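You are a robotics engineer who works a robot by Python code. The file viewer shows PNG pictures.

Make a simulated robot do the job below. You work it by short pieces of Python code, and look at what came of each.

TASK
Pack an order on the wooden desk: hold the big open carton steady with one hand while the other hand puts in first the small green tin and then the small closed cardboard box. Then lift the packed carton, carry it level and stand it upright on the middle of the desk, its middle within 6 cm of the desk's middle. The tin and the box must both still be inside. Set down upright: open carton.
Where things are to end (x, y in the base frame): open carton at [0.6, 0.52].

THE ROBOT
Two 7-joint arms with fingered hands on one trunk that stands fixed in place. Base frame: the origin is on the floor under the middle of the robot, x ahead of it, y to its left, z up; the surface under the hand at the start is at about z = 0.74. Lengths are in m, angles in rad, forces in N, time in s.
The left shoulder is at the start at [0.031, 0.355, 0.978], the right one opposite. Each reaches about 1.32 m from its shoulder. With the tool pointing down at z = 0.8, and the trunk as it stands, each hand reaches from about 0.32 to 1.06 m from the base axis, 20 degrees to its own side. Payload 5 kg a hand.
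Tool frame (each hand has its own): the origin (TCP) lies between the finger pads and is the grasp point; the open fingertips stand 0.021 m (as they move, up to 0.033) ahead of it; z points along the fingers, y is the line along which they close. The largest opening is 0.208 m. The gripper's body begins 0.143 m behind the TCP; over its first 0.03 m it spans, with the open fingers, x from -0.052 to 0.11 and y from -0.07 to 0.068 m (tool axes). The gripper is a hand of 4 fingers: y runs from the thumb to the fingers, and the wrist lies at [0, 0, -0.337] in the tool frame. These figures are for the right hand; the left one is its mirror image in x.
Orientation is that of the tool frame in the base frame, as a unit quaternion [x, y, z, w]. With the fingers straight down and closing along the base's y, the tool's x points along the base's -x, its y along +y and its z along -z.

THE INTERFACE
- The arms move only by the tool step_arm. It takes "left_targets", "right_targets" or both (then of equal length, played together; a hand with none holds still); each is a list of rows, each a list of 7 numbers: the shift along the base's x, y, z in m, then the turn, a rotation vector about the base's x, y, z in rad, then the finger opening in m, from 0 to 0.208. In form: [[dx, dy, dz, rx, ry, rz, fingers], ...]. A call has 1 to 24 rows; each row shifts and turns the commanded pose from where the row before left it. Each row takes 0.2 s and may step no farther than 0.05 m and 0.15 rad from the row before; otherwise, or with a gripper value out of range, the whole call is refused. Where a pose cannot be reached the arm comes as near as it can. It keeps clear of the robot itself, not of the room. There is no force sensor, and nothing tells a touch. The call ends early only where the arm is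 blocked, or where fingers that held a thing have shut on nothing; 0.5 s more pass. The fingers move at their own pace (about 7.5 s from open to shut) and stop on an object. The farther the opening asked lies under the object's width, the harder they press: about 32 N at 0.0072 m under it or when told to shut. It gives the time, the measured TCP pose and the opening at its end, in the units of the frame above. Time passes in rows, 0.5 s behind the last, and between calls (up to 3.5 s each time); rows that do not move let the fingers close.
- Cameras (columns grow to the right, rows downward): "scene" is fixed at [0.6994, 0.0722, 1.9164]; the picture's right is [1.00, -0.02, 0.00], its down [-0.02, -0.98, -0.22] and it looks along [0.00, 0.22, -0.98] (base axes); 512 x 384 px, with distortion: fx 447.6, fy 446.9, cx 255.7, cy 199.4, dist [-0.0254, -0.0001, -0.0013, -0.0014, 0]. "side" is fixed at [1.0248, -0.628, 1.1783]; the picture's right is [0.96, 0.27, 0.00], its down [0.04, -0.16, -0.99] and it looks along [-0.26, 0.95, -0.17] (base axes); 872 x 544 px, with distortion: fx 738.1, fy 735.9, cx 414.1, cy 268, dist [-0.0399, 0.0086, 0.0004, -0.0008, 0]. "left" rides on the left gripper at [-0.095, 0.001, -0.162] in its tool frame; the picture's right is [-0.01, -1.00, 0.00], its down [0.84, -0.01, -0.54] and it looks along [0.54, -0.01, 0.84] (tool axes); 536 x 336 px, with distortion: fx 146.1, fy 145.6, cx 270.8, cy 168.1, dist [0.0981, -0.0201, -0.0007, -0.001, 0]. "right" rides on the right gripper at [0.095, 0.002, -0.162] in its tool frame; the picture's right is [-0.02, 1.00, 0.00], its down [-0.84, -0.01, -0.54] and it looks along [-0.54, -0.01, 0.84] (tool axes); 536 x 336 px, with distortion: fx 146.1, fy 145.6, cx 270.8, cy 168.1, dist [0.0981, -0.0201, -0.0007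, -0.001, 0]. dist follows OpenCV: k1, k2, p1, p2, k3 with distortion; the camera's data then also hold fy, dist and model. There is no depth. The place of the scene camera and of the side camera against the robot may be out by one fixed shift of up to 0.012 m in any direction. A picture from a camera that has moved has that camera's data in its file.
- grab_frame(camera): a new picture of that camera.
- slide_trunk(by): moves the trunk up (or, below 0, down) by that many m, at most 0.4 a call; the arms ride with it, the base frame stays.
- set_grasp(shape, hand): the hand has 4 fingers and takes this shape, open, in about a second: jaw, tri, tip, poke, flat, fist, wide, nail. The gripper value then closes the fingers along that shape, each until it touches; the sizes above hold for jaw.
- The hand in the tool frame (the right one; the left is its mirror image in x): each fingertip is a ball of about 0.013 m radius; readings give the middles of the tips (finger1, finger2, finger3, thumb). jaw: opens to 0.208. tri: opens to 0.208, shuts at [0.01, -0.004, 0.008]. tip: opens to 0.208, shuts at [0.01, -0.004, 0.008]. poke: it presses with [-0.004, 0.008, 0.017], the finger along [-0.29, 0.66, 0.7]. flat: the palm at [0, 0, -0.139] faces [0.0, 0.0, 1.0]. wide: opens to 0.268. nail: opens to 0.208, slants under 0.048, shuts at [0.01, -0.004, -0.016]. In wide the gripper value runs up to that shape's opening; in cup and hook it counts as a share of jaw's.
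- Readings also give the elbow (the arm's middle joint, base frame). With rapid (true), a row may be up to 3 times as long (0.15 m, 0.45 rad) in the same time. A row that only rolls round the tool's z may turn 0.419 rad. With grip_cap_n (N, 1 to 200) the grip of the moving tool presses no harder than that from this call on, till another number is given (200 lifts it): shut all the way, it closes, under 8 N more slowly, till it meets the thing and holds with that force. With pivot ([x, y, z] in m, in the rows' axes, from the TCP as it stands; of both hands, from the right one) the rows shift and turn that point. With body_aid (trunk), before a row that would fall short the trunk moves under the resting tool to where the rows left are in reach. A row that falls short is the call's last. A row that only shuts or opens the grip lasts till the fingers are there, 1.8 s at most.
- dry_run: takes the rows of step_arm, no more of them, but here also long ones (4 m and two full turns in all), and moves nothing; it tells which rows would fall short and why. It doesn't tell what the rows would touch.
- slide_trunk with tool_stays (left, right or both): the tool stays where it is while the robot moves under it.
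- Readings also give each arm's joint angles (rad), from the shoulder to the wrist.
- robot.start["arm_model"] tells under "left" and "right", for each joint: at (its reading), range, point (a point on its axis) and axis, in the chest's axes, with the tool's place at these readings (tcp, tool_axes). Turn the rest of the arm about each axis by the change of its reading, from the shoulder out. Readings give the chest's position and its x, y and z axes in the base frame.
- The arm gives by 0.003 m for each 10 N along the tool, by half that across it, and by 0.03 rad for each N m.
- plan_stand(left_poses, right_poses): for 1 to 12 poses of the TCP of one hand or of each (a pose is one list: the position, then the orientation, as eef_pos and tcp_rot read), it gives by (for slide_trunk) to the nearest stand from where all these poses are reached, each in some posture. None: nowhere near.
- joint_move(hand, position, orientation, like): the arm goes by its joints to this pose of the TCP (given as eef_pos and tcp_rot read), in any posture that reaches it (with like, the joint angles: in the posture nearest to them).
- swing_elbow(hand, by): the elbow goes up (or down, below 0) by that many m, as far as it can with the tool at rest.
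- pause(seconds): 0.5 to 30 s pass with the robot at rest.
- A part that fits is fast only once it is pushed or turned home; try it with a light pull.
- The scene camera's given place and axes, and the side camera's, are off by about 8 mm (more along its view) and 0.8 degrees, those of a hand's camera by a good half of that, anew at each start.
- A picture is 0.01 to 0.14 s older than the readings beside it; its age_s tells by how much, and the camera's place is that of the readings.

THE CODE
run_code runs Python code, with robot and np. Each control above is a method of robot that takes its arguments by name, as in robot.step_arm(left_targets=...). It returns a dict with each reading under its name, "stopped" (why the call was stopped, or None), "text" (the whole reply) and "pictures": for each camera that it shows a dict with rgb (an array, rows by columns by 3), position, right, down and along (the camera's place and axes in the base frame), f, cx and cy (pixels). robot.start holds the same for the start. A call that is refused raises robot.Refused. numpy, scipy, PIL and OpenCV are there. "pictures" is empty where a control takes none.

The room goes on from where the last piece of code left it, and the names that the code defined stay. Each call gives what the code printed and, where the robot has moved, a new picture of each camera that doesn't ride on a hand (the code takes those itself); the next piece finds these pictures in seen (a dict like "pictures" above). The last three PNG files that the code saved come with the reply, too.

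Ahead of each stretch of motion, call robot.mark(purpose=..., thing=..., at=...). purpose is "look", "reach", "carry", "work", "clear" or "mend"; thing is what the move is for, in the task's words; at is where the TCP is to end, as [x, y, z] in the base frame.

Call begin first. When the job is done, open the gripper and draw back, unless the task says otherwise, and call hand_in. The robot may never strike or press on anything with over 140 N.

Request:
begin()

```text
The code runs in /workdir/runs/start0.
clock: 0.0
left_eef_pos: [0.6139, 0.4791, 1.13]
left_tcp_rot: [-0.165, 0.986, 0.0, -0.001]
left_gripper_width: 0.2078
left_shape: jaw
left_fingertips: [[-0.0292, 0.1167, 0.0078], [0.0294, 0.1166, 0.0087], [0.0286, -0.1166, 0.0074], [-0.0285, -0.1167, 0.0085]]
left_joint angles: [-0.241, 2.508, 0.579, 1.492, -0.688, 1.705, -0.834]
left_elbow: [0.18, 0.6412, 1.3749]
right_eef_pos: [0.6747, -0.0007, 1.1556]
right_tcp_rot: [-0.165, 0.986, 0.0, 0.0]
right_gripper_width: 0.2081
right_shape: jaw
right_fingertips: [[0.0288, 0.1162, 0.0084], [-0.0289, 0.1163, 0.0094], [-0.0286, -0.1169, 0.0089], [0.029, -0.1179, 0.0079]]
right_joint angles: [2.232, 0.066, -1.456, 0.993, 2.044, -2.011, -0.829]
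right_elbow: [0.4462, -0.3501, 1.2788]
trunk travel left (down, up): [-0.357, 0.264]
chest position: [0.0114, 0.0001, 0.9794]
chest axes: [[0.999, 0.0, -0.0447], [0.0, 1.0, 0.0], [0.0447, 0.0, 0.999]]
at 0 s; pictures: scene, side
```

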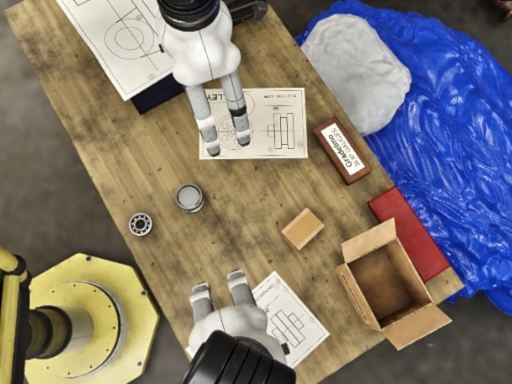

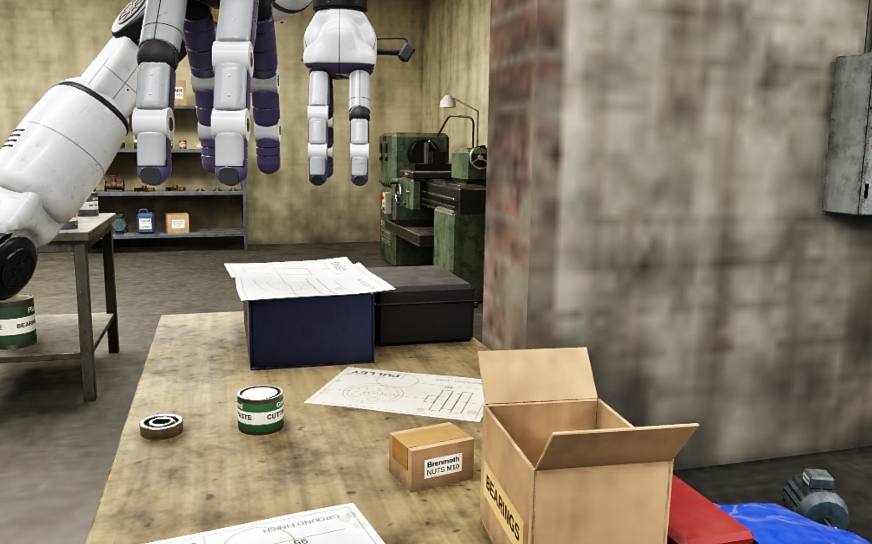

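```python
import cv2, json
from PIL import Image
print(robot.start.keys())
print(robot.start['arm_model'])
P={}
for c in ['scene','side','left','right']:
    r=robot.grab_frame(camera=c)
    P[c]=r['pictures'][c]
    print(c,{k:v for k,v in P[c].items() if k!='rgb'})
def save(img,name,s=1,box=None):
    im=Image.fromarray(np.asarray(img).astype(np.uint8))
    if box: im=im.crop(box)
    im=im.resize((int(im.width*s),int(im.height*s)),Image.BICUBIC)
    im.save(name)
save(P['scene']['rgb'],'scene.png',3)
save(P['left']['rgb'],'left.png',2)
save(P['right']['rgb'],'right.png',2)
```

```text
dict_keys(['stopped', 'text', 'clock', 'left_eef_pos', 'left_tcp_rot', 'left_gripper_width', 'left_shape', 'left_fingertips', 'left_joint angles', 'left_elbow', 'right_eef_pos', 'right_tcp_rot', 'right_gripper_width', 'right_shape', 'right_fingertips', 'right_joint angles', 'right_elbow', 'trunk travel left (down, up)', 'chest position', 'chest axes', 'pictures', 'arm_model'])
{'left': {'at': [-0.24173, 2.50874, 0.57858, 1.49208, -0.68836, 1.70536, -0.83357], 'range': [[-1.15192, 2.96706], [-0.40143, 2.56563], [-2.56563, 2.56563], [0.03491, 2.51327], [-2.86234, 2.86234], [-2.00713, 2.00713], [-3.00197, 3.00197]], 'point': [[0.02, 0.2686, 0.0], [0.02, 0.3553, 0.0], [0.0495, 0.4457, 0.1197], [0.1515, 0.6403, 0.4032], [0.2919, 0.6044, 0.4582], [0.5807, 0.4786, 0.5141], [0.5831, 0.4786, 0.4592]], 'axis': [[0.0, -1.0, 0.0], [0.9709, 0.0, -0.2393], [-0.193, -0.5914, -0.7829], [0.4125, 0.6751, -0.6117], [-0.9027, 0.3931, -0.1748], [0.3963, 0.918, 0.0178], [-0.0448, -0.0001, 0.999]], 'slides': [False, False, False, False, False, False, False], 'tcp': [0.5958, 0.4786, 0.1773], 'tool_axes': [[-0.9453, -0.3234, -0.0425], [-0.3231, 0.9463, -0.0144], [0.0448, 0.0001, -0.999]]}, 'right': {'at': [2.23245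, 0.06562, -1.4556, 0.99327, 2.04326, -2.0101, -0.82816], 'range': [[-1.15192, 2.96706], [-0.40143, 2.56563], [-2.56563, 2.56563], [0.03491, 2.51327], [-2.86234, 2.86234], [-2.00713, 2.00713], [-3.00197, 3.00197]], 'point': [[0.02, -0.2686, 0.0], [0.02, -0.3553, 0.0], [0.1404, -0.3653, 0.0937], [0.4205, -0.3519, 0.3173], [0.5077, -0.2544, 0.4006], [0.64, -0.0002, 0.5427], [0.6424, -0.0002, 0.4878]], 'axis': [[0.0, -1.0, 0.0], [0.6144, 0.0, -0.789], [0.7873, -0.0655, 0.6131], [-0.6163, -0.1147, 0.7791], [0.4136, 0.7947, 0.4442], [0.8772, -0.4785, 0.0394], [0.0448, 0.0, -0.999]], 'slides': [False, False, False, False, False, False, False], 'tcp': [0.6551, -0.0002, 0.2059], 'tool_axes': [[-0.9453, -0.3234, -0.0424], [-0.323, 0.9463, -0.0145], [0.0448, 0.0, -0.999]]}}
scene {'position': array([0.6994, 0.0722, 1.9164]), 'right': array([ 0.9998, -0.0186,  0.    ]), 'down': array([-0.0182, -0.9759, -0.2174]), 'along': array([ 0.004 ,  0.2173, -0.9761]), 'f': 447.6, 'cx': 255.7, 'cy': 199.4, 'fy': 446.9, 'dist': array([-0.0254, -0.0001, -0.0013, -0.0014,  0.    ]), 'model': 'radial', 'age_s': 0.089}
side {'position': array([ 1.0248, -0.628 ,  1.1783]), 'right': array([0.9638, 0.2668, 0.    ]), 'down': array([ 0.044 , -0.159 , -0.9863]), 'along': array([-0.2631,  0.9505, -0.165 ]), 'f': 738.1, 'cx': 414.1, 'cy': 268.0, 'fy': 735.9, 'dist': array([-0.0399,  0.0086,  0.0004, -0.0008,  0.    ]), 'model': 'radial', 'age_s': 0.106}
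left {'position': array([0.7046, 0.5108, 1.291 ]), 'right': array([ 0.3381, -0.9411,  0.    ]), 'down': array([-0.7925, -0.2847,  0.5394]), 'along': array([-0.5077, -0.1823, -0.842 ]), 'f': 146.1, 'cx': 270.8, 'cy': 168.1, 'fy': 145.6, 'dist': array([ 0.0981, -0.0201, -0.0007, -0.001 ,  0.    ]), 'model': 'radial', 'age_s': 0.094}
right {'position': array([ 0.5843, -0.0293,  1.3168]), 'right': array([-0.3085,  0.9512,  0.0015]), 'down': array([0.801 , 0.259 , 0.5397]), 'along': array([ 0.513 ,  0.1678, -0.8419]), 'f': 146.1, 'cx': 270.8, 'cy': 168.1, 'fy': 145.6, 'dist': array([ 0.0981, -0.0201, -0.0007, -0.001 ,  0.    ]), 'model': 'radial', 'age_s': 0.099}
at 0 s; pictures: scene.png, left.png, right.png
```

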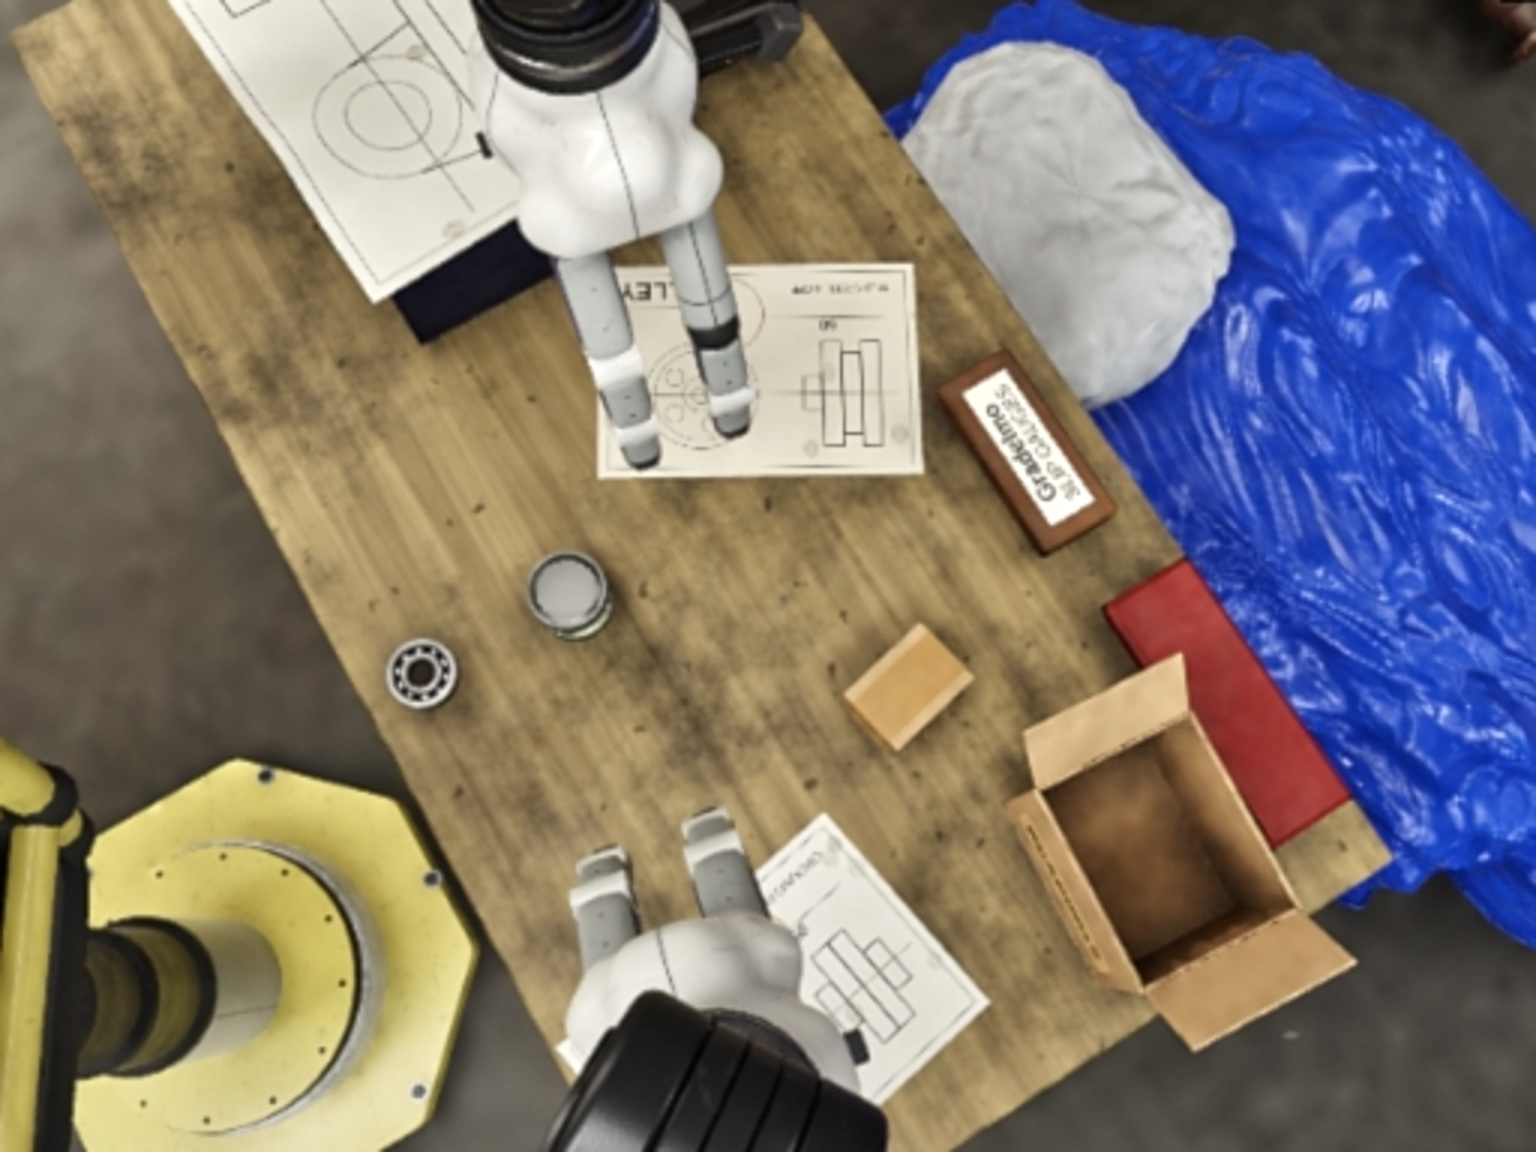

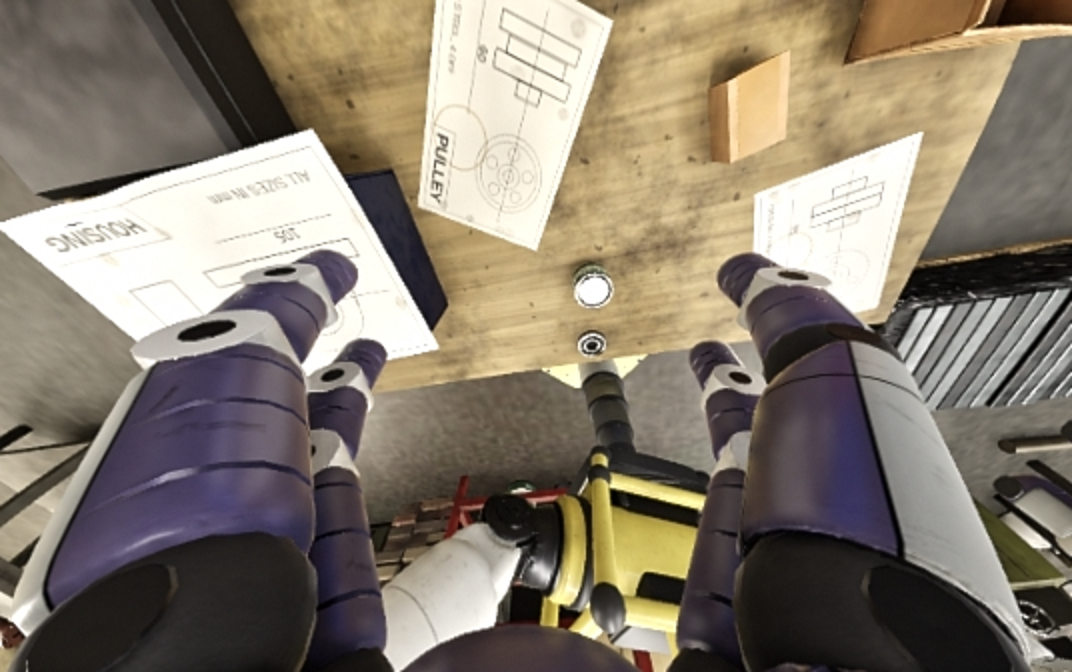

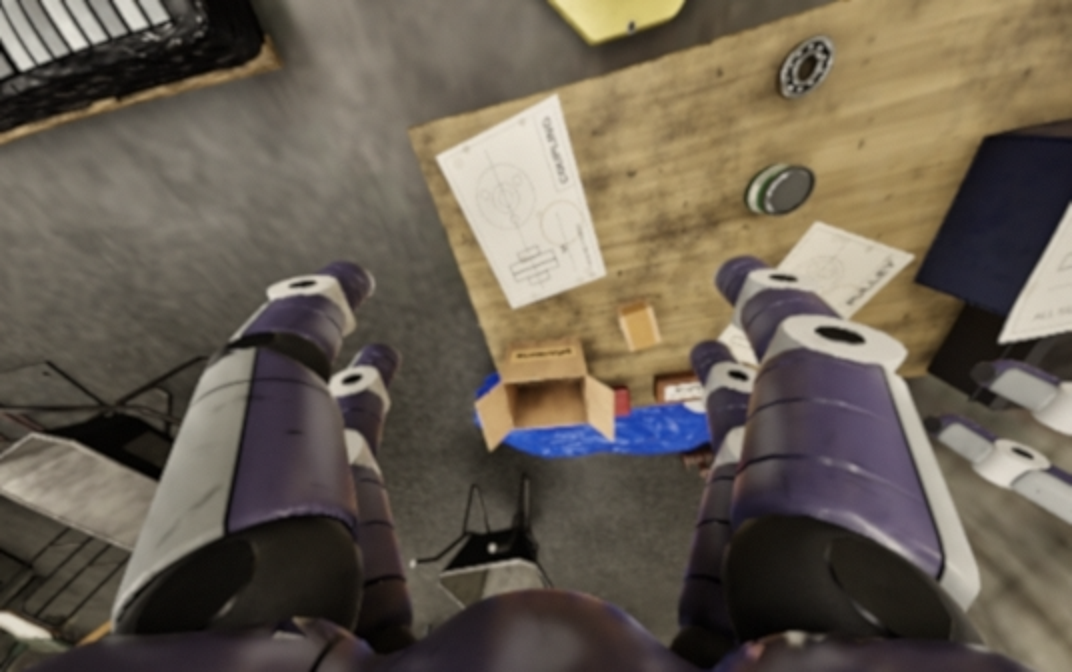

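```python
def KD(c):
    K=np.array([[c['f'],0,c['cx']],[0,c.get('fy',c['f']),c['cy']],[0,0,1.]]); return K,np.array(c['dist'],float)
def RM(c): return np.array([c['right'],c['down'],c['along']],float)
def ray(c,uv):
    K,D=KD(c)
    p=cv2.undistortPointsIter(np.array([[uv]],float),K,D,None,None,(3,100,1e-9))[0,0]
    d=RM(c).T@np.array([p[0],p[1],1]); return np.array(c['position'],float),d/np.linalg.norm(d)
def onz(c,uv,z):
    o,d=ray(c,uv); return o+d*(z-o[2])/d[2]
def proj(c,X):
    K,D=KD(c); X=np.atleast_2d(np.array(X,float))
    Y=(X-np.array(c['position']))@RM(c).T
    return cv2.projectPoints(Y,np.zeros(3),np.zeros(3),K,D)[0][:,0]
def tri(obs):
    A=np.zeros((3,3));b=np.zeros(3)
    for c,uv in obs:
        o,d=ray(c,uv);M=np.eye(3)-np.outer(d,d);A+=M;b+=M@o
    X=np.linalg.solve(A,b)
    return X,[np.round(proj(c,X)[0]-uv,1) for c,uv in obs]
from PIL import ImageDraw
def zoom(c,name,box,s,step=10,pts=None,lines=None):
    im=Image.fromarray(np.asarray(c['rgb']).astype(np.uint8)).crop(box)
    im=im.resize((im.width*s,im.height*s),Image.BICUBIC); d=ImageDraw.Draw(im)
    T=lambda u,v:((u-box[0]+.5)*s,(v-box[1]+.5)*s)
    for u in range(-(-box[0]//step)*step,box[2],step):
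        x=T(u,0)[0]; d.line([(x,0),(x,8)],fill=(255,255,0)); d.text((x+2,8),str(u),fill=(255,255,0))
        for v in range(-(-box[1]//step)*step,box[3],step):
            y=T(0,v)[1]; d.ellipse([x-1,y-1,x+1,y+1],fill=(0,255,255))
    for v in range(-(-box[1]//step)*step,box[3],step):
        y=T(0,v)[1]; d.line([(0,y),(8,y)],fill=(255,255,0)); d.text((10,y-4),str(v),fill=(255,255,0))
    if pts is not None:
        for p in proj(c,pts):
            x,y=T(*p); d.ellipse([x-3,y-3,x+3,y+3],outline=(255,0,0))
    if lines is not None:
        for a,b in lines:
            q=proj(c,np.linspace(a,b,12)); d.line([T(*p) for p in q],fill=(255,0,0))
    im.save(name)
zoom(P['scene'],'a.png',(325,205,465,360),7)
zoom(P['side'],'b.png',(460,330,720,544),5,20)
zoom(P['right'],'c.png',(225,140,345,235),9)
```

```text
at 0 s; pictures: a.png, b.png, c.png
```

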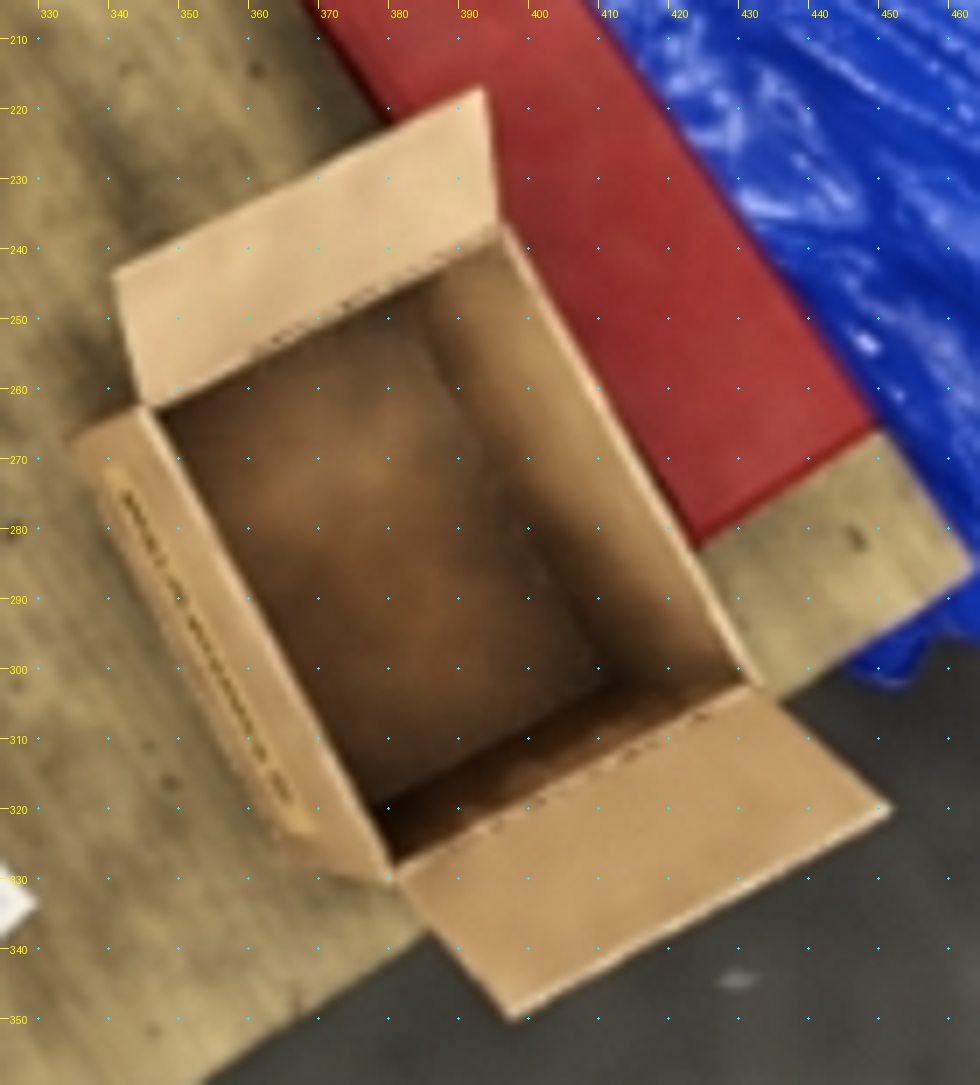

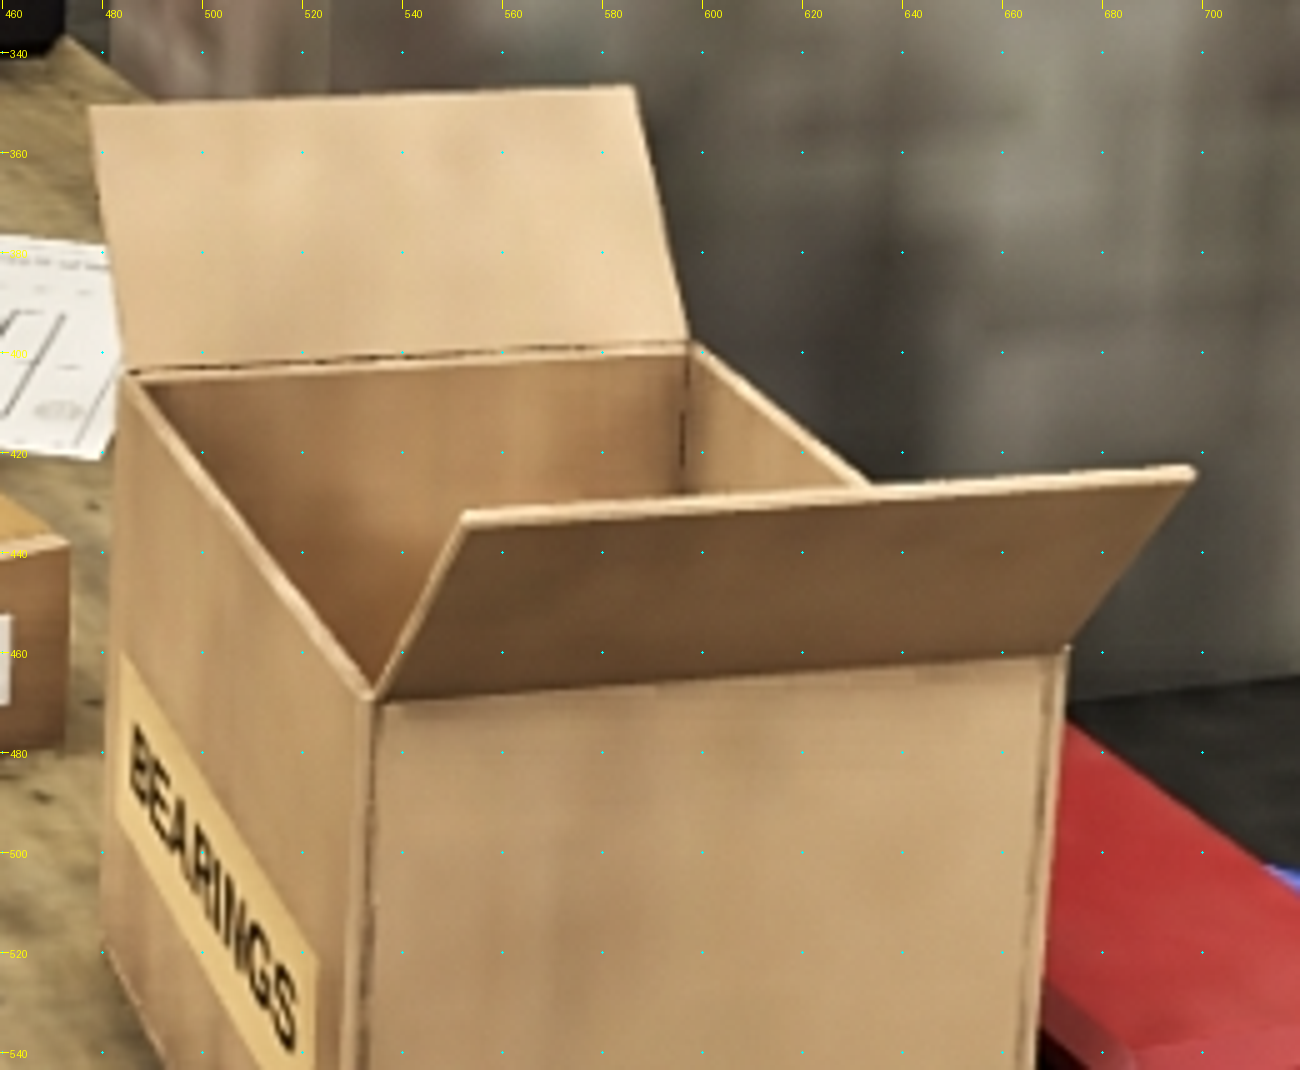

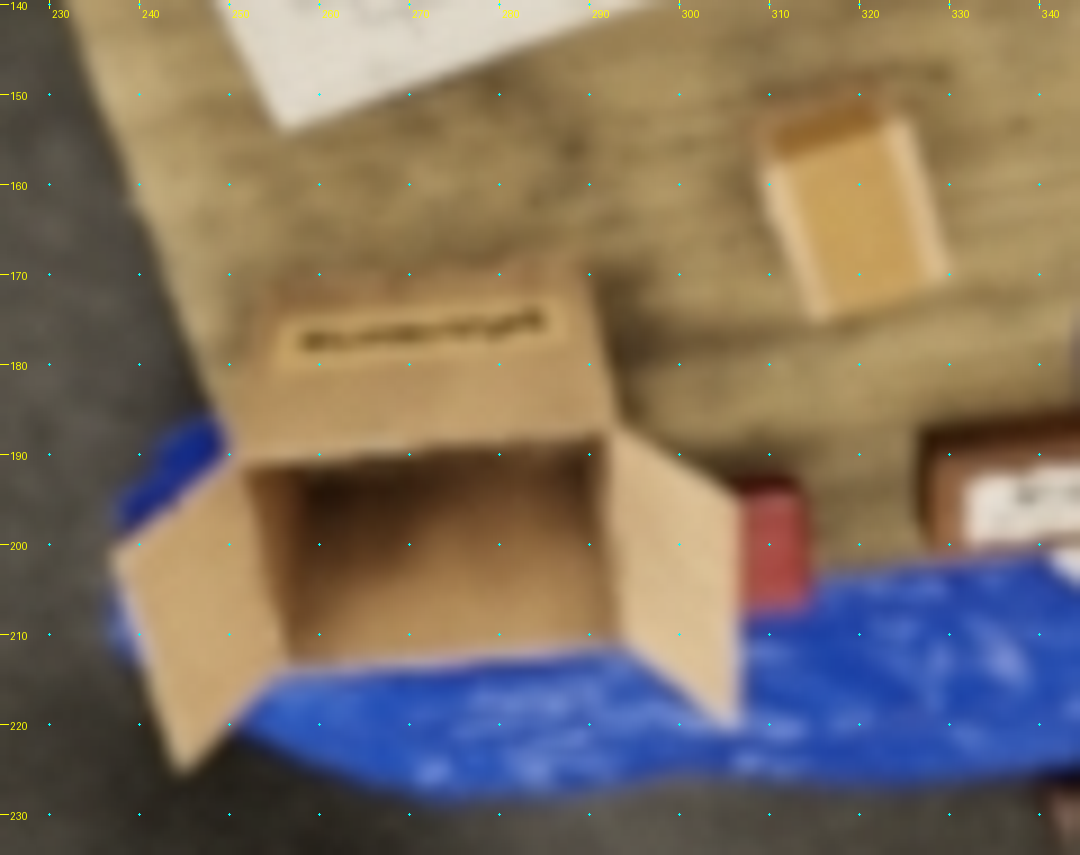

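```python
zoom(P['scene'],'a.png',(120,140,340,270),6)
zoom(P['side'],'b.png',(220,350,500,510),5,20)
zoom(P['left'],'c.png',(260,0,470,190),6)
```

```text
at 0 s; pictures: a.png, b.png, c.png
```

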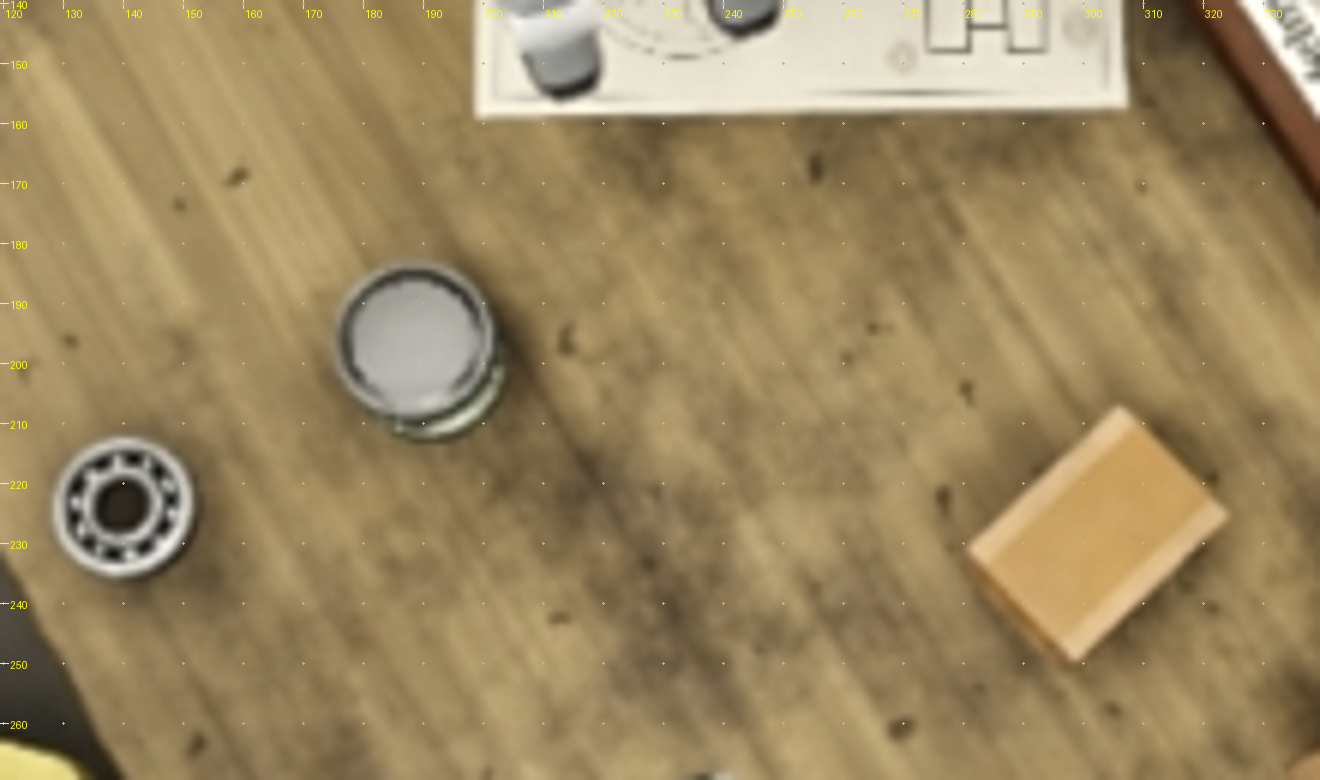

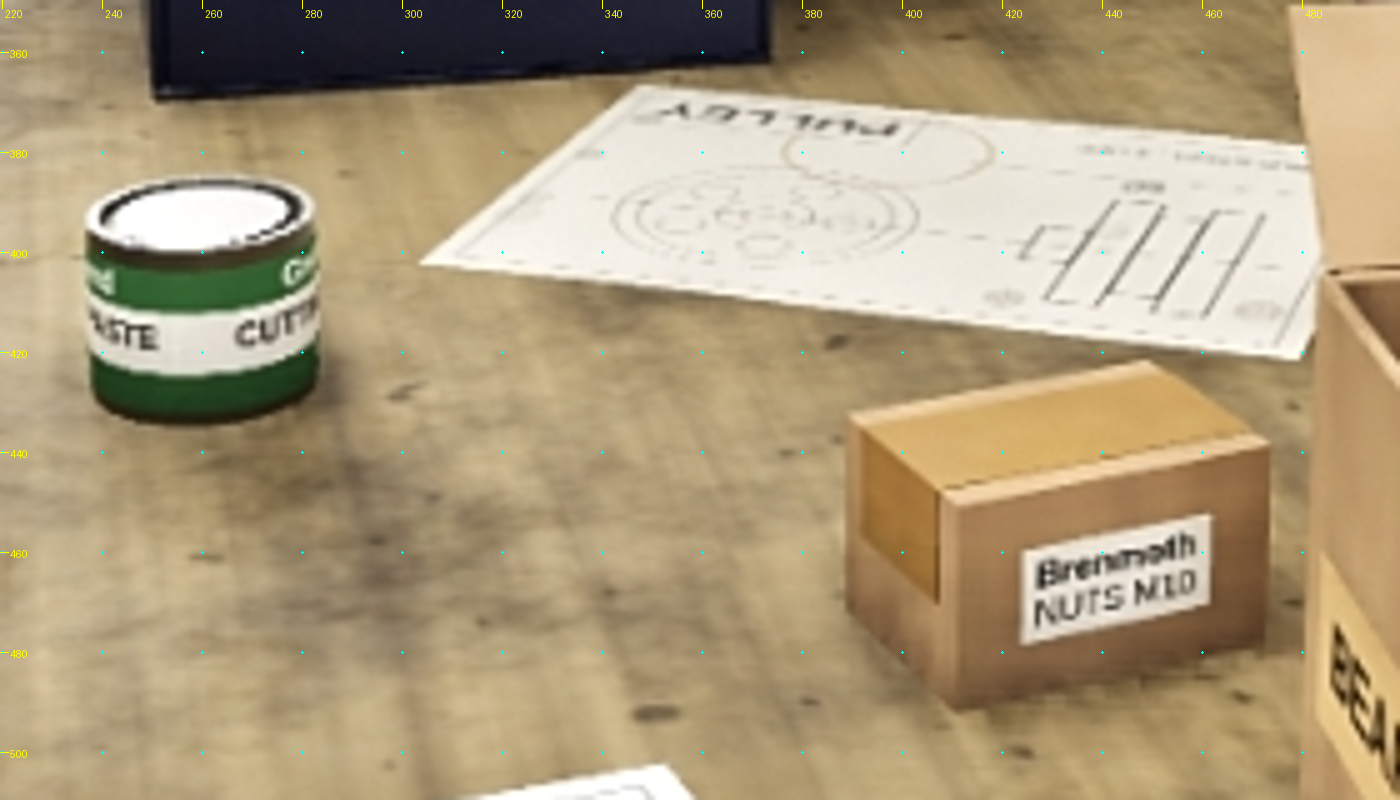

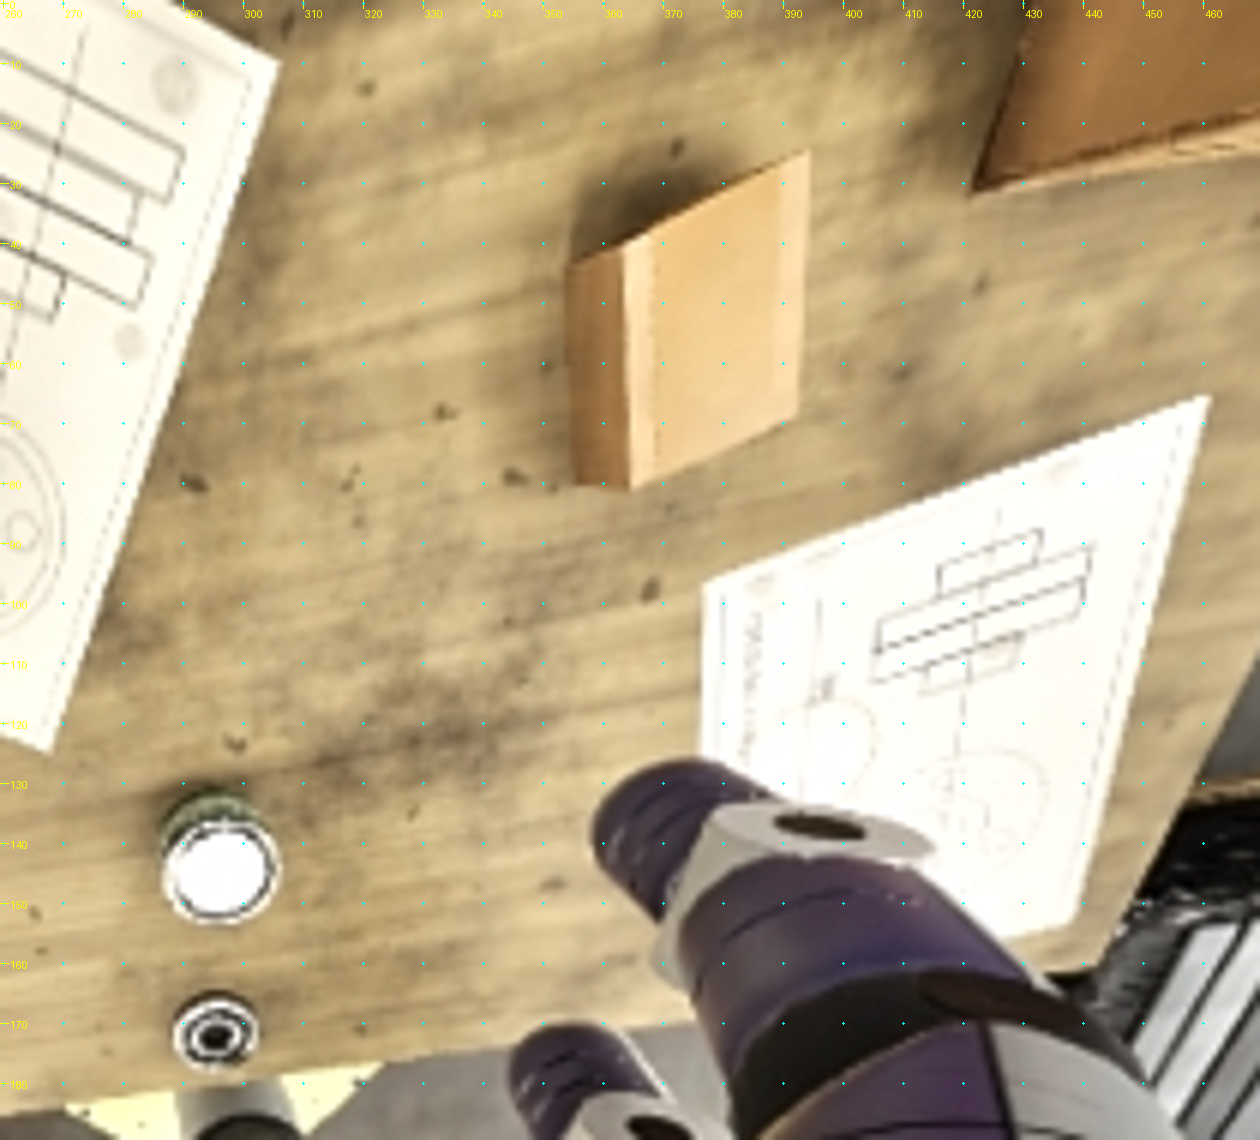

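```python
from scipy.spatial.transform import Rotation as Rot
from scipy.optimize import least_squares
np.set_printoptions(precision=4,suppress=True,linewidth=160)
OB={
'PNL':dict(scene=(198.6,159),side=(303.4,402.2),left=(267.8,125),right=(408.3,110.7)),
'PNR':dict(scene=(307.5,157.3),side=(479.4,421.4),left=(305.9,10)),
'PFL':dict(side=(347,366.4),left=(208.3,102.8),right=(456.8,127.8)),
'CT':dict(scene=(275,270.3),side=(352.6,502.3),left=(376.5,96.5),right=(302.8,136.8)),
'CR':dict(scene=(329.7,333.4),left=(461.3,65.2),right=(255.8,154.5)),
'B1':dict(scene=(280.7,231),side=(389,432.2),left=(364.3,81),right=(325,152.5)),
'B2':dict(scene=(306,206.8),side=(449.5,421.5),left=(363,39.8),right=(330.3,170.3)),
'B3':dict(scene=(324.3,225.3),side=(473.6,437.7),left=(394.3,24.3),right=(315,175.5)),
'B4':dict(scene=(298.7,249.7),side=(411,450.5),left=(392.3,68.5),right=(308.8,158.5)),
'B1b':dict(side=(389,471.5),left=(355.5,80)),
'T':dict(scene=(188.6,196.2),side=(259.7,392.5),left=(296.2,144.6),right=(396.8,93.8)),
'BR':dict(scene=(140,223.8),left=(295.3,172.2),side=(161,421)),
'C1':dict(scene=(344.3,262.3),side=(483.5,404.5),right=(292.8,187)),
'C2':dict(scene=(396.5,236.3),side=(598.5,398),right=(294,212)),
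'C3':dict(scene=(433,302.5),side=(673.5,459),right=(255.5,215)),
'C4':dict(scene=(380,330.5),side=(532,469),right=(250,190.5)),
'F1':dict(scene=(340.5,243.3),side=(477.5,350.6),right=(306.7,194.5)),
'F2':dict(scene=(393.5,216.8),side=(586.3,346.7),right=(306.7,221)),
'F3':dict(scene=(452,320),side=(698.5,423.5),right=(244.5,225.8)),
'F4':dict(scene=(397.5,350.3),side=(552.7,432.5),right=(237,201)),
'C1b':dict(scene=(334.3,267.3),side=(479.7,518),left=(421.5,31.5),right=(289.5,167.5)),
}
for k,o in OB.items():
    print(k,*tri([(P[c],uv) for c,uv in o.items()]))
S=robot.start
def tips(S,h):
    return np.array(S[h+'_eef_pos'])+Rot.from_quat(S[h+'_tcp_rot']).apply(np.array(S[h+'_fingertips']))
TP=np.vstack([tips(S,'left'),tips(S,'right')])
print(TP); print(proj(P['side'],TP)); print(proj(P['scene'],TP))
zoom(P['side'],'a.png',(110,0,430,210),4,20,pts=TP)
zoom(P['scene'],'b.png',(150,70,290,330),4,20,pts=TP)
```

```text
PNL [0.5485 0.4571 0.7533] [array([-1. , -3.6]), array([8.8, 1. ]), array([2.4, 2.2]), array([ 0.1, -2.7])]
PNR [0.8418 0.458  0.7487] [array([-2.4, -3.6]), array([7.2, 1.6]), array([3., 5.])]
PFL [0.5474 0.6697 0.7536] [array([8.3, 0.2]), array([1.7, 2.4]), array([ 3.1, -2.4])]
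CT [0.7452 0.1541 0.7488] [array([-2.2, -4.2]), array([11.1,  2.6]), array([1.9, 3. ]), array([-1.1, -1. ])]
CR [ 0.8871 -0.0078  0.7398] [array([ 0.4, -4.1]), array([0.5, 0.7]), array([-1.8, -0.7])]
B1 [0.7613 0.2471 0.8033] [array([-1.7, -3.7]), array([9.4, 2.9]), array([2.4, 3.7]), array([-0.3, -0.9])]
B2 [0.8279 0.3088 0.8034] [array([-1.5, -4. ]), array([8.7, 1.7]), array([2.5, 4.6]), array([-0.2, -0.9])]
B3 [0.8709 0.2603 0.8044] [array([-2. , -4.1]), array([9.4, 1.5]), array([2.4, 4.7]), array([-0.4, -0.8])]
B4 [0.8046 0.1992 0.8036] [array([-1.8, -3.8]), array([9.9, 2.5]), array([1.9, 4.1]), array([-0.6, -0.8])]
B1b [0.7571 0.2544 0.7484] [array([8.1, 0.1]), array([-1.4,  4.2])]
T [0.5279 0.3423 0.8039] [array([-2. , -4.1]), array([9. , 2.7]), array([2. , 2.9]), array([-1.9, -1.3])]
BR [0.3947 0.2764 0.7637] [array([-2.4, -2.7]), array([1.8, 2.2]), array([7.3, 5.9])]
C1 [0.8955 0.1525 0.8947] [array([-3.1, -1.4]), array([ 5.5, -2.6]), array([-1.5, -0.5])]
C2 [1.0193 0.2095 0.8947] [array([-3.3, -1.3]), array([ 5.5, -3. ]), array([-1.2, -0.5])]
C3 [1.0914 0.0606 0.8916] [array([-3. , -2.4]), array([ 5.8, -2.9]), array([-1.4, -0.4])]
C4 [0.9663 0.0037 0.8913] [array([-3.5, -2.9]), array([ 6.4, -2. ]), array([-2. , -0.2])]
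F1 [0.8791 0.1901 0.9436] [array([-3.6, -1.3]), array([ 3.8, -0.9]), array([-1.6,  0.3])]
F2 [1.0009 0.2468 0.9438] [array([-3.3, -1.4]), array([ 4.4, -2.4]), array([-1.4, -0.4])]
F3 [1.1076 0.0244 0.9416] [array([-3.9, -2.7]), array([ 7.1, -2.7]), array([-1.5, -0.1])]
F4 [ 0.9858 -0.0328  0.9412] [array([-4.2, -3.5]), array([ 6.3, -0.6]), array([-2.4,  0.4])]
C1b [0.899  0.159  0.7497] [array([-2.3, -4.3]), array([10.8,  1.2]), array([1. , 4.5]), array([-1. , -0.5])]
[[ 0.6035  0.5989  1.1222]
 [ 0.5481  0.5798  1.1214]
 [ 0.6248  0.3595  1.1226]
 [ 0.6788  0.378   1.1214]
 [ 0.6096  0.0998  1.1472]
 [ 0.6642  0.1187  1.1462]
 [ 0.7398 -0.1019  1.1467]
 [ 0.6857 -0.1216  1.1477]]
[[368.9641 177.5267]
 [335.2257 178.0946]
 [328.6286 184.4407]
 [368.6862 185.1346]
 [226.0204 173.9852]
 [279.0916 174.6551]
 [243.5882 185.748 ]
 [169.2055 184.9704]]
[[202.5567  29.097 ]
 [174.6112  38.4012]
 [212.9425 142.5272]
 [241.7336 132.9419]
 [202.3383 283.1029]
 [234.4941 271.3142]
 [282.729  408.5041]
 [249.1891 422.5023]]
at 0 s; pictures: a.png, b.png
```

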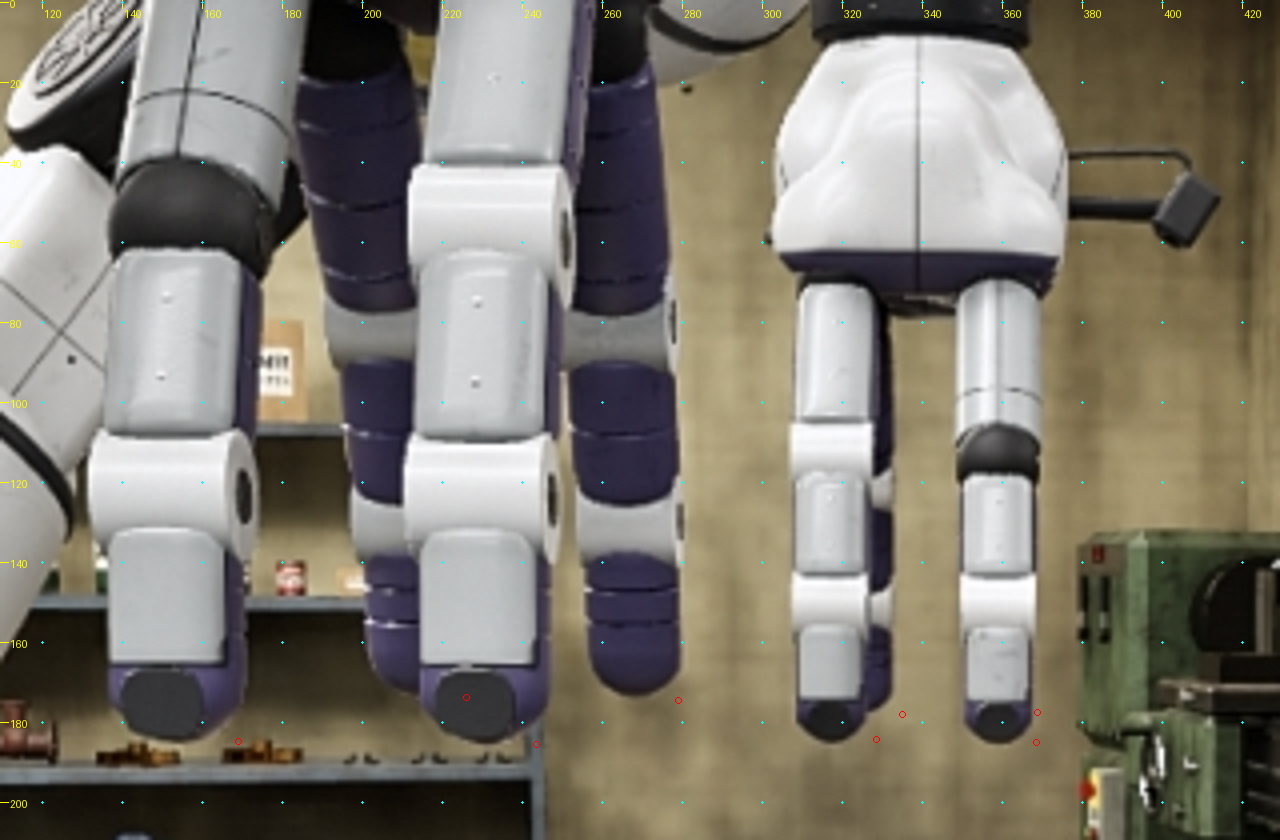

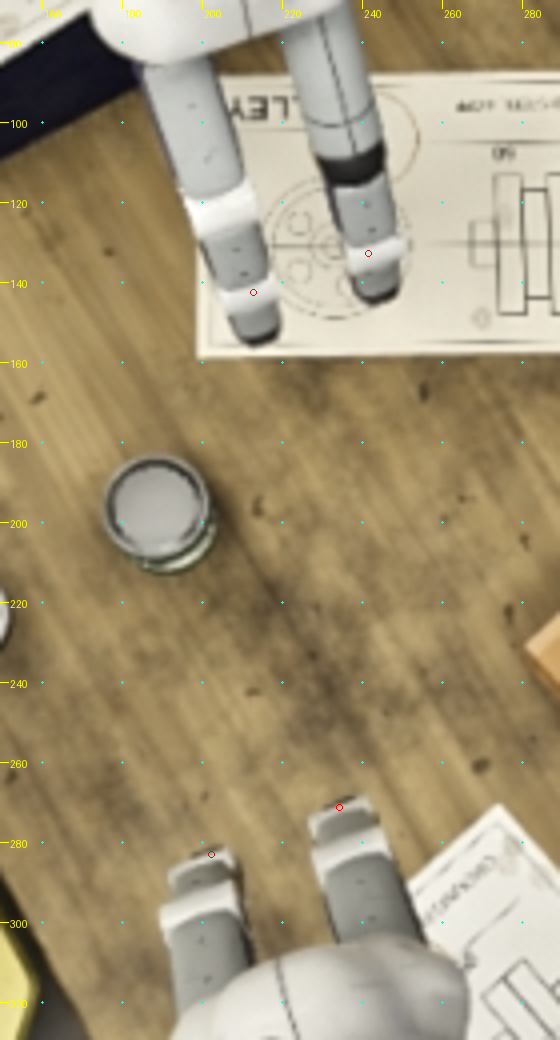

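```python
KN=[('side',TP[7],(153.5,169)),('side',TP[6],(230.5,169)),('side',TP[5],(268,161.3)),('side',TP[2],(317,176)),('side',TP[3],(359,176.3)),
('scene',TP[2],(213,148.5)),('scene',TP[3],(243,138.3)),('scene',TP[4],(200.5,289)),('scene',TP[5],(234.5,276.5))]
cams=['scene','side','left','right']
def adj(c,p):
    d=dict(c);R=Rot.from_rotvec(p[3:]).as_matrix()
    d['position']=np.array(c['position'])+p[:3]
    for k in('right','down','along'): d[k]=R@np.array(c[k])
    return d
names=list(OB)
X0=np.array([tri([(P[c],uv) for c,uv in OB[k].items()])[0] for k in names])
def res(x):
    C={c:adj(P[c],x[6*i:6*i+6]) for i,c in enumerate(cams)}
    X=x[24:].reshape(-1,3); r=[]
    for c in cams:
        idx=[i for i,k in enumerate(names) if c in OB[k]]
        r+=list(((proj(C[c],X[idx])-np.array([OB[names[i]][c] for i in idx]))/0.6).ravel())
    for c,Y,uv in KN: r+=list((proj(C[c],Y)[0]-uv)/1.5)
    for i,c in enumerate(cams):
        s=1 if i<2 else .55
        r+=list(x[6*i:6*i+3]/(0.008*s))+list(x[6*i+3:6*i+6]/(0.012*s))
    zz=[X[names.index(k)][2] for k in ['PNL','PNR','PFL','CT','CR','B1b','C1b']]
    r+=list((np.array(zz)-np.mean(zz))/0.001)
    return np.array(r)
sol=least_squares(res,np.r_[np.zeros(24),X0.ravel()],loss='soft_l1')
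print(sol.x[:24].reshape(4,6),np.sqrt(np.mean(sol.fun**2)))
CP={c:sol.x[6*i:6*i+6] for i,c in enumerate(cams)}
C={c:adj(P[c],CP[c]) for c in cams}
W=dict(zip(names,sol.x[24:].reshape(-1,3)))
for k in names: print(k,W[k],[np.round(proj(C[c],W[k])[0]-uv,1) for c,uv in OB[k].items()])
for c,Y,uv in KN: print(proj(C[c],Y)[0]-uv)
def dd(a,b):
    v=W[b]-W[a]; print(a,b,round(np.linalg.norm(v),4),round(np.degrees(np.arctan2(v[1],v[0])),1),v)
for a,b in [('C1','C2'),('C4','C3'),('C4','C1'),('C3','C2'),('B1','B2'),('B4','B3'),('B4','B1'),('B3','B2'),('PNL','PNR'),('PNL','PFL'),('C1','F1'),('C4','F4')]: dd(a,b)
```

```text
[[ 0.0022  0.0011 -0.0022  0.0119  0.0037 -0.0028]
 [ 0.0069  0.0003 -0.0105  0.0025 -0.0116 -0.0068]
 [-0.0004 -0.0023 -0.0028  0.002   0.001  -0.0069]
 [ 0.0008 -0.0036 -0.001  -0.0025  0.0037  0.0054]] 0.5186401837433144
PNL [0.549  0.4677 0.7381] [array([0.4, 0.1]), array([-0.1, -0.3]), array([-0.2, -0.3]), array([-0.1, -0.8])]
PNR [0.8482 0.4662 0.7381] [array([-0.1,  0. ]), array([-0.3, -0. ]), array([ 0.1, -0.4])]
PFL [0.55   0.6785 0.7382] [array([0.3, 0. ]), array([ 0.3, -0.1]), array([ 0.3, -0.3])]
CT [0.7479 0.1588 0.7379] [array([-0.5, -0. ]), array([ 0.1, -0.1]), array([0.3, 0. ]), array([-0., -0.])]
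CR [ 0.8829 -0.0036  0.7385] [array([0.1, 0.2]), array([-0.2, -0.3]), array([ 0. , -0.7])]
B1 [0.7646 0.2533 0.793 ] [array([ 0.1, -0. ]), array([-0.1,  0.1]), array([0.2, 0.1]), array([0.7, 0.2])]
B2 [0.8324 0.3147 0.7927] [array([ 0.4, -0.1]), array([-0.1,  0.1]), array([0. , 0.1]), array([0.2, 0.1])]
B3 [0.8753 0.2654 0.7938] [array([-0.1, -0.1]), array([-0.,  0.]), array([ 0.1, -0. ]), array([ 0.1, -0.1])]
B4 [0.8082 0.2042 0.7934] [array([0.1, 0.2]), array([0.1, 0. ]), array([-0. ,  0.2]), array([0.3, 0.1])]
B1b [0.7653 0.2526 0.7382] [array([ 0., -0.]), array([0. , 0.1])]
T [0.5287 0.3506 0.7915] [array([-0.4, -0.4]), array([-0.2, -0. ]), array([-0.2,  0.4]), array([-1.6,  1.1])]
BR [0.3969 0.2869 0.7539] [array([ 0.1, -0.1]), array([ 0.1, -0.1]), array([-0.1, -0. ])]
C1 [0.9037 0.1627 0.878 ] [array([-0.1,  0.2]), array([ 0.1, -0. ]), array([ 0.2, -0.2])]
C2 [1.0294 0.2203 0.8789] [array([-0.2,  0.1]), array([ 0.2, -0.1]), array([ 0.1, -0.3])]
C3 [1.1018 0.0673 0.8775] [array([ 0.8, -0.1]), array([-0.2,  0. ]), array([ 0. , -0.3])]
C4 [0.9747 0.0094 0.8771] [array([ 0.1, -0.1]), array([-0.1,  0. ]), array([-0.1,  0.1])]
F1 [0.8882 0.2008 0.9294] [array([ 0., -0.]), array([-0.2,  0.1]), array([0. , 1.2])]
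F2 [1.0112 0.2579 0.9292] [array([ 0. , -0.1]), array([-0., -0.]), array([-0.2, -0.1])]
F3 [1.1168 0.0297 0.9289] [array([-0.3,  0. ]), array([ 0.2, -0.1]), array([-0. , -0.4])]
F4 [ 0.9941 -0.0285  0.9294] [array([-0.2, -0.2]), array([-0. ,  0.1]), array([-0.5,  0.6])]
C1b [0.9036 0.1624 0.7387] [array([-0.2,  0.2]), array([0.3, 0. ]), array([-0.5,  0.2]), array([-0.4,  0.1])]
[ 1.1059 -1.0038]
[-1.1484  0.7108]
[-0.5226  1.5423]
[ 1.4215 -0.5538]
[-0.4502  0.3225]
[-0.0237 -0.3014]
[-1.2235  0.2007]
[2.0285 0.3276]
[0.3128 0.8602]
C1 C2 0.1383 24.6 [0.1257 0.0575 0.0009]
C4 C3 0.1396 24.5 [0.1271 0.0578 0.0004]
C4 C1 0.169 114.9 [-0.0711  0.1533  0.0009]
C3 C2 0.1693 115.3 [-0.0725  0.153   0.0014]
B1 B2 0.0916 42.2 [ 0.0679  0.0615 -0.0004]
B4 B3 0.0908 42.3 [0.0671 0.0611 0.0004]
B4 B1 0.0656 131.7 [-0.0436  0.049  -0.0004]
B3 B2 0.0654 131.0 [-0.0429  0.0494 -0.0012]
PNL PNR 0.2991 -0.3 [ 0.2991 -0.0015 -0.0001]
PNL PFL 0.2108 89.7 [0.001  0.2108 0.0001]
C1 F1 0.0658 112.1 [-0.0155  0.0381  0.0514]
C4 F4 0.0674 -62.9 [ 0.0194 -0.0379  0.0523]
at 0 s; pictures: none, as the robot has not moved
```

```python
RL=Rot.from_quat(S['left_tcp_rot']);pL=np.array(S['left_eef_pos'])
def toolcam(c,p,R):
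    d=dict(c); d['position']=R.inv().apply(np.array(c['position'])-p)
    for k in('right','down','along'): d[k]=R.inv().apply(c[k])
    return d
tc=toolcam(C['left'],pL,RL)
def onx(c,uv,x):
    o,d=ray(c,uv); return o+d*(x-o[0])/d[0]
for n,uv,x in [('DIPn',(141.3,135.3),-.044),('PIPn',(103.3,164.3),-.044),('DIPf',(167.8,186.8),.014),('PIPf',(155,226),.014),('DIPthumb',(396,137.3),-.044),('DIP3',(369.8,188.3),.014)]:
    print(n,onx(tc,uv,x))
# triangulate outer faces of joints of left finger3
for n,a,b in [('base',(194,85),(318,70.5)),('PIP',(204.7,122),(317,112)),('DIP',(211.5,143.5),(316.5,149))]:
    X,e=tri([(C['scene'],a),(C['side'],b)]); print(n,RL.inv().apply(X-pL),e)
# tin
print('tin dia',np.linalg.norm(onz(C['scene'],(175.2,196.2),.7915)-onz(C['scene'],(202,196.2),.7915)),np.linalg.norm(onz(C['side'],(236.6,393.5),.7915)-onz(C['side'],(282.8,391.5),.7915)), (282.8-236.6)/738.1*np.dot(W['T']-C['side']['position'],C['side']['along']))
for n,uv in [('blue bl',(250.5,369.5)),('blue br',(373.5,362)),('black bl',(378,346)),('black br',(473,341))]:
    print(n,onz(C['side'],uv,.738))
print('blue top',tri([(C['scene'],(130.5,99)),(C['side'],(247,301))]))
print('paper corner',tri([(C['scene'],(124.5,100.5)),(C['side'],(240,301))]))
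for n,uv in [('d1',(3.5,11.5)),('d2',(464,285.5)),('d3',(316,383)),('d4',(190,361)),('d5',(268,2)),('red1',(424,283)),('red2',(368,204)),('gauge',(313,130)),('gauge2',(348,185))]:
    print(n,onz(C['scene'],uv,.738))
print('d corner',onz(C['right'],(204,64),.738))
zoom(P['left'],'a.png',(0,100,270,336),5,20)
```

```text
DIPn [-0.044   0.1139 -0.0258]
PIPn [-0.044  0.1   -0.076]
DIPf [ 0.014   0.1115 -0.028 ]
PIPf [ 0.014   0.0923 -0.0775]
DIPthumb [-0.044  -0.1144 -0.0261]
DIP3 [ 0.014  -0.1118 -0.0286]
base [ 0.0291 -0.0641 -0.144 ] [array([-1.4,  0.6]), array([ 1.6, -0.1])]
PIP [ 0.03   -0.1014 -0.0824] [array([-0.5,  0.3]), array([ 0.7, -0. ])]
DIP [ 0.03   -0.1214 -0.0301] [array([-0.4,  0.2]), array([ 0.5, -0. ])]
tin dia 0.06928167676733932 0.06916268486171338 0.07025718271038245
blue bl [0.3802 0.6046 0.738 ]
blue br [0.5892 0.7226 0.738 ]
black bl [0.5615 0.8379 0.738 ]
black br [0.7498 0.9403 0.738 ]
blue top (array([0.391 , 0.5829, 0.8777]), [array([-0.9,  0.4]), array([1.3, 0. ])])
paper corner (array([0.3769, 0.5798, 0.8774]), [array([-0.4,  0.2]), array([0.6, 0. ])])
d1 [-0.0494  0.9528  0.738 ]
d2 [1.2394 0.1072 0.738 ]
d3 [ 0.8423 -0.1211  0.738 ]
d4 [ 0.53   -0.0622  0.738 ]
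d5 [0.7535 0.9628 0.738 ]
red1 [1.1353 0.1165 0.738 ]
red2 [1.0054 0.3302 0.738 ]
gauge [0.8677 0.5462 0.738 ]
gauge2 [0.9549 0.3844 0.738 ]
d corner [ 0.6341 -0.2343  0.738 ]
at 0 s; pictures: a.png
```

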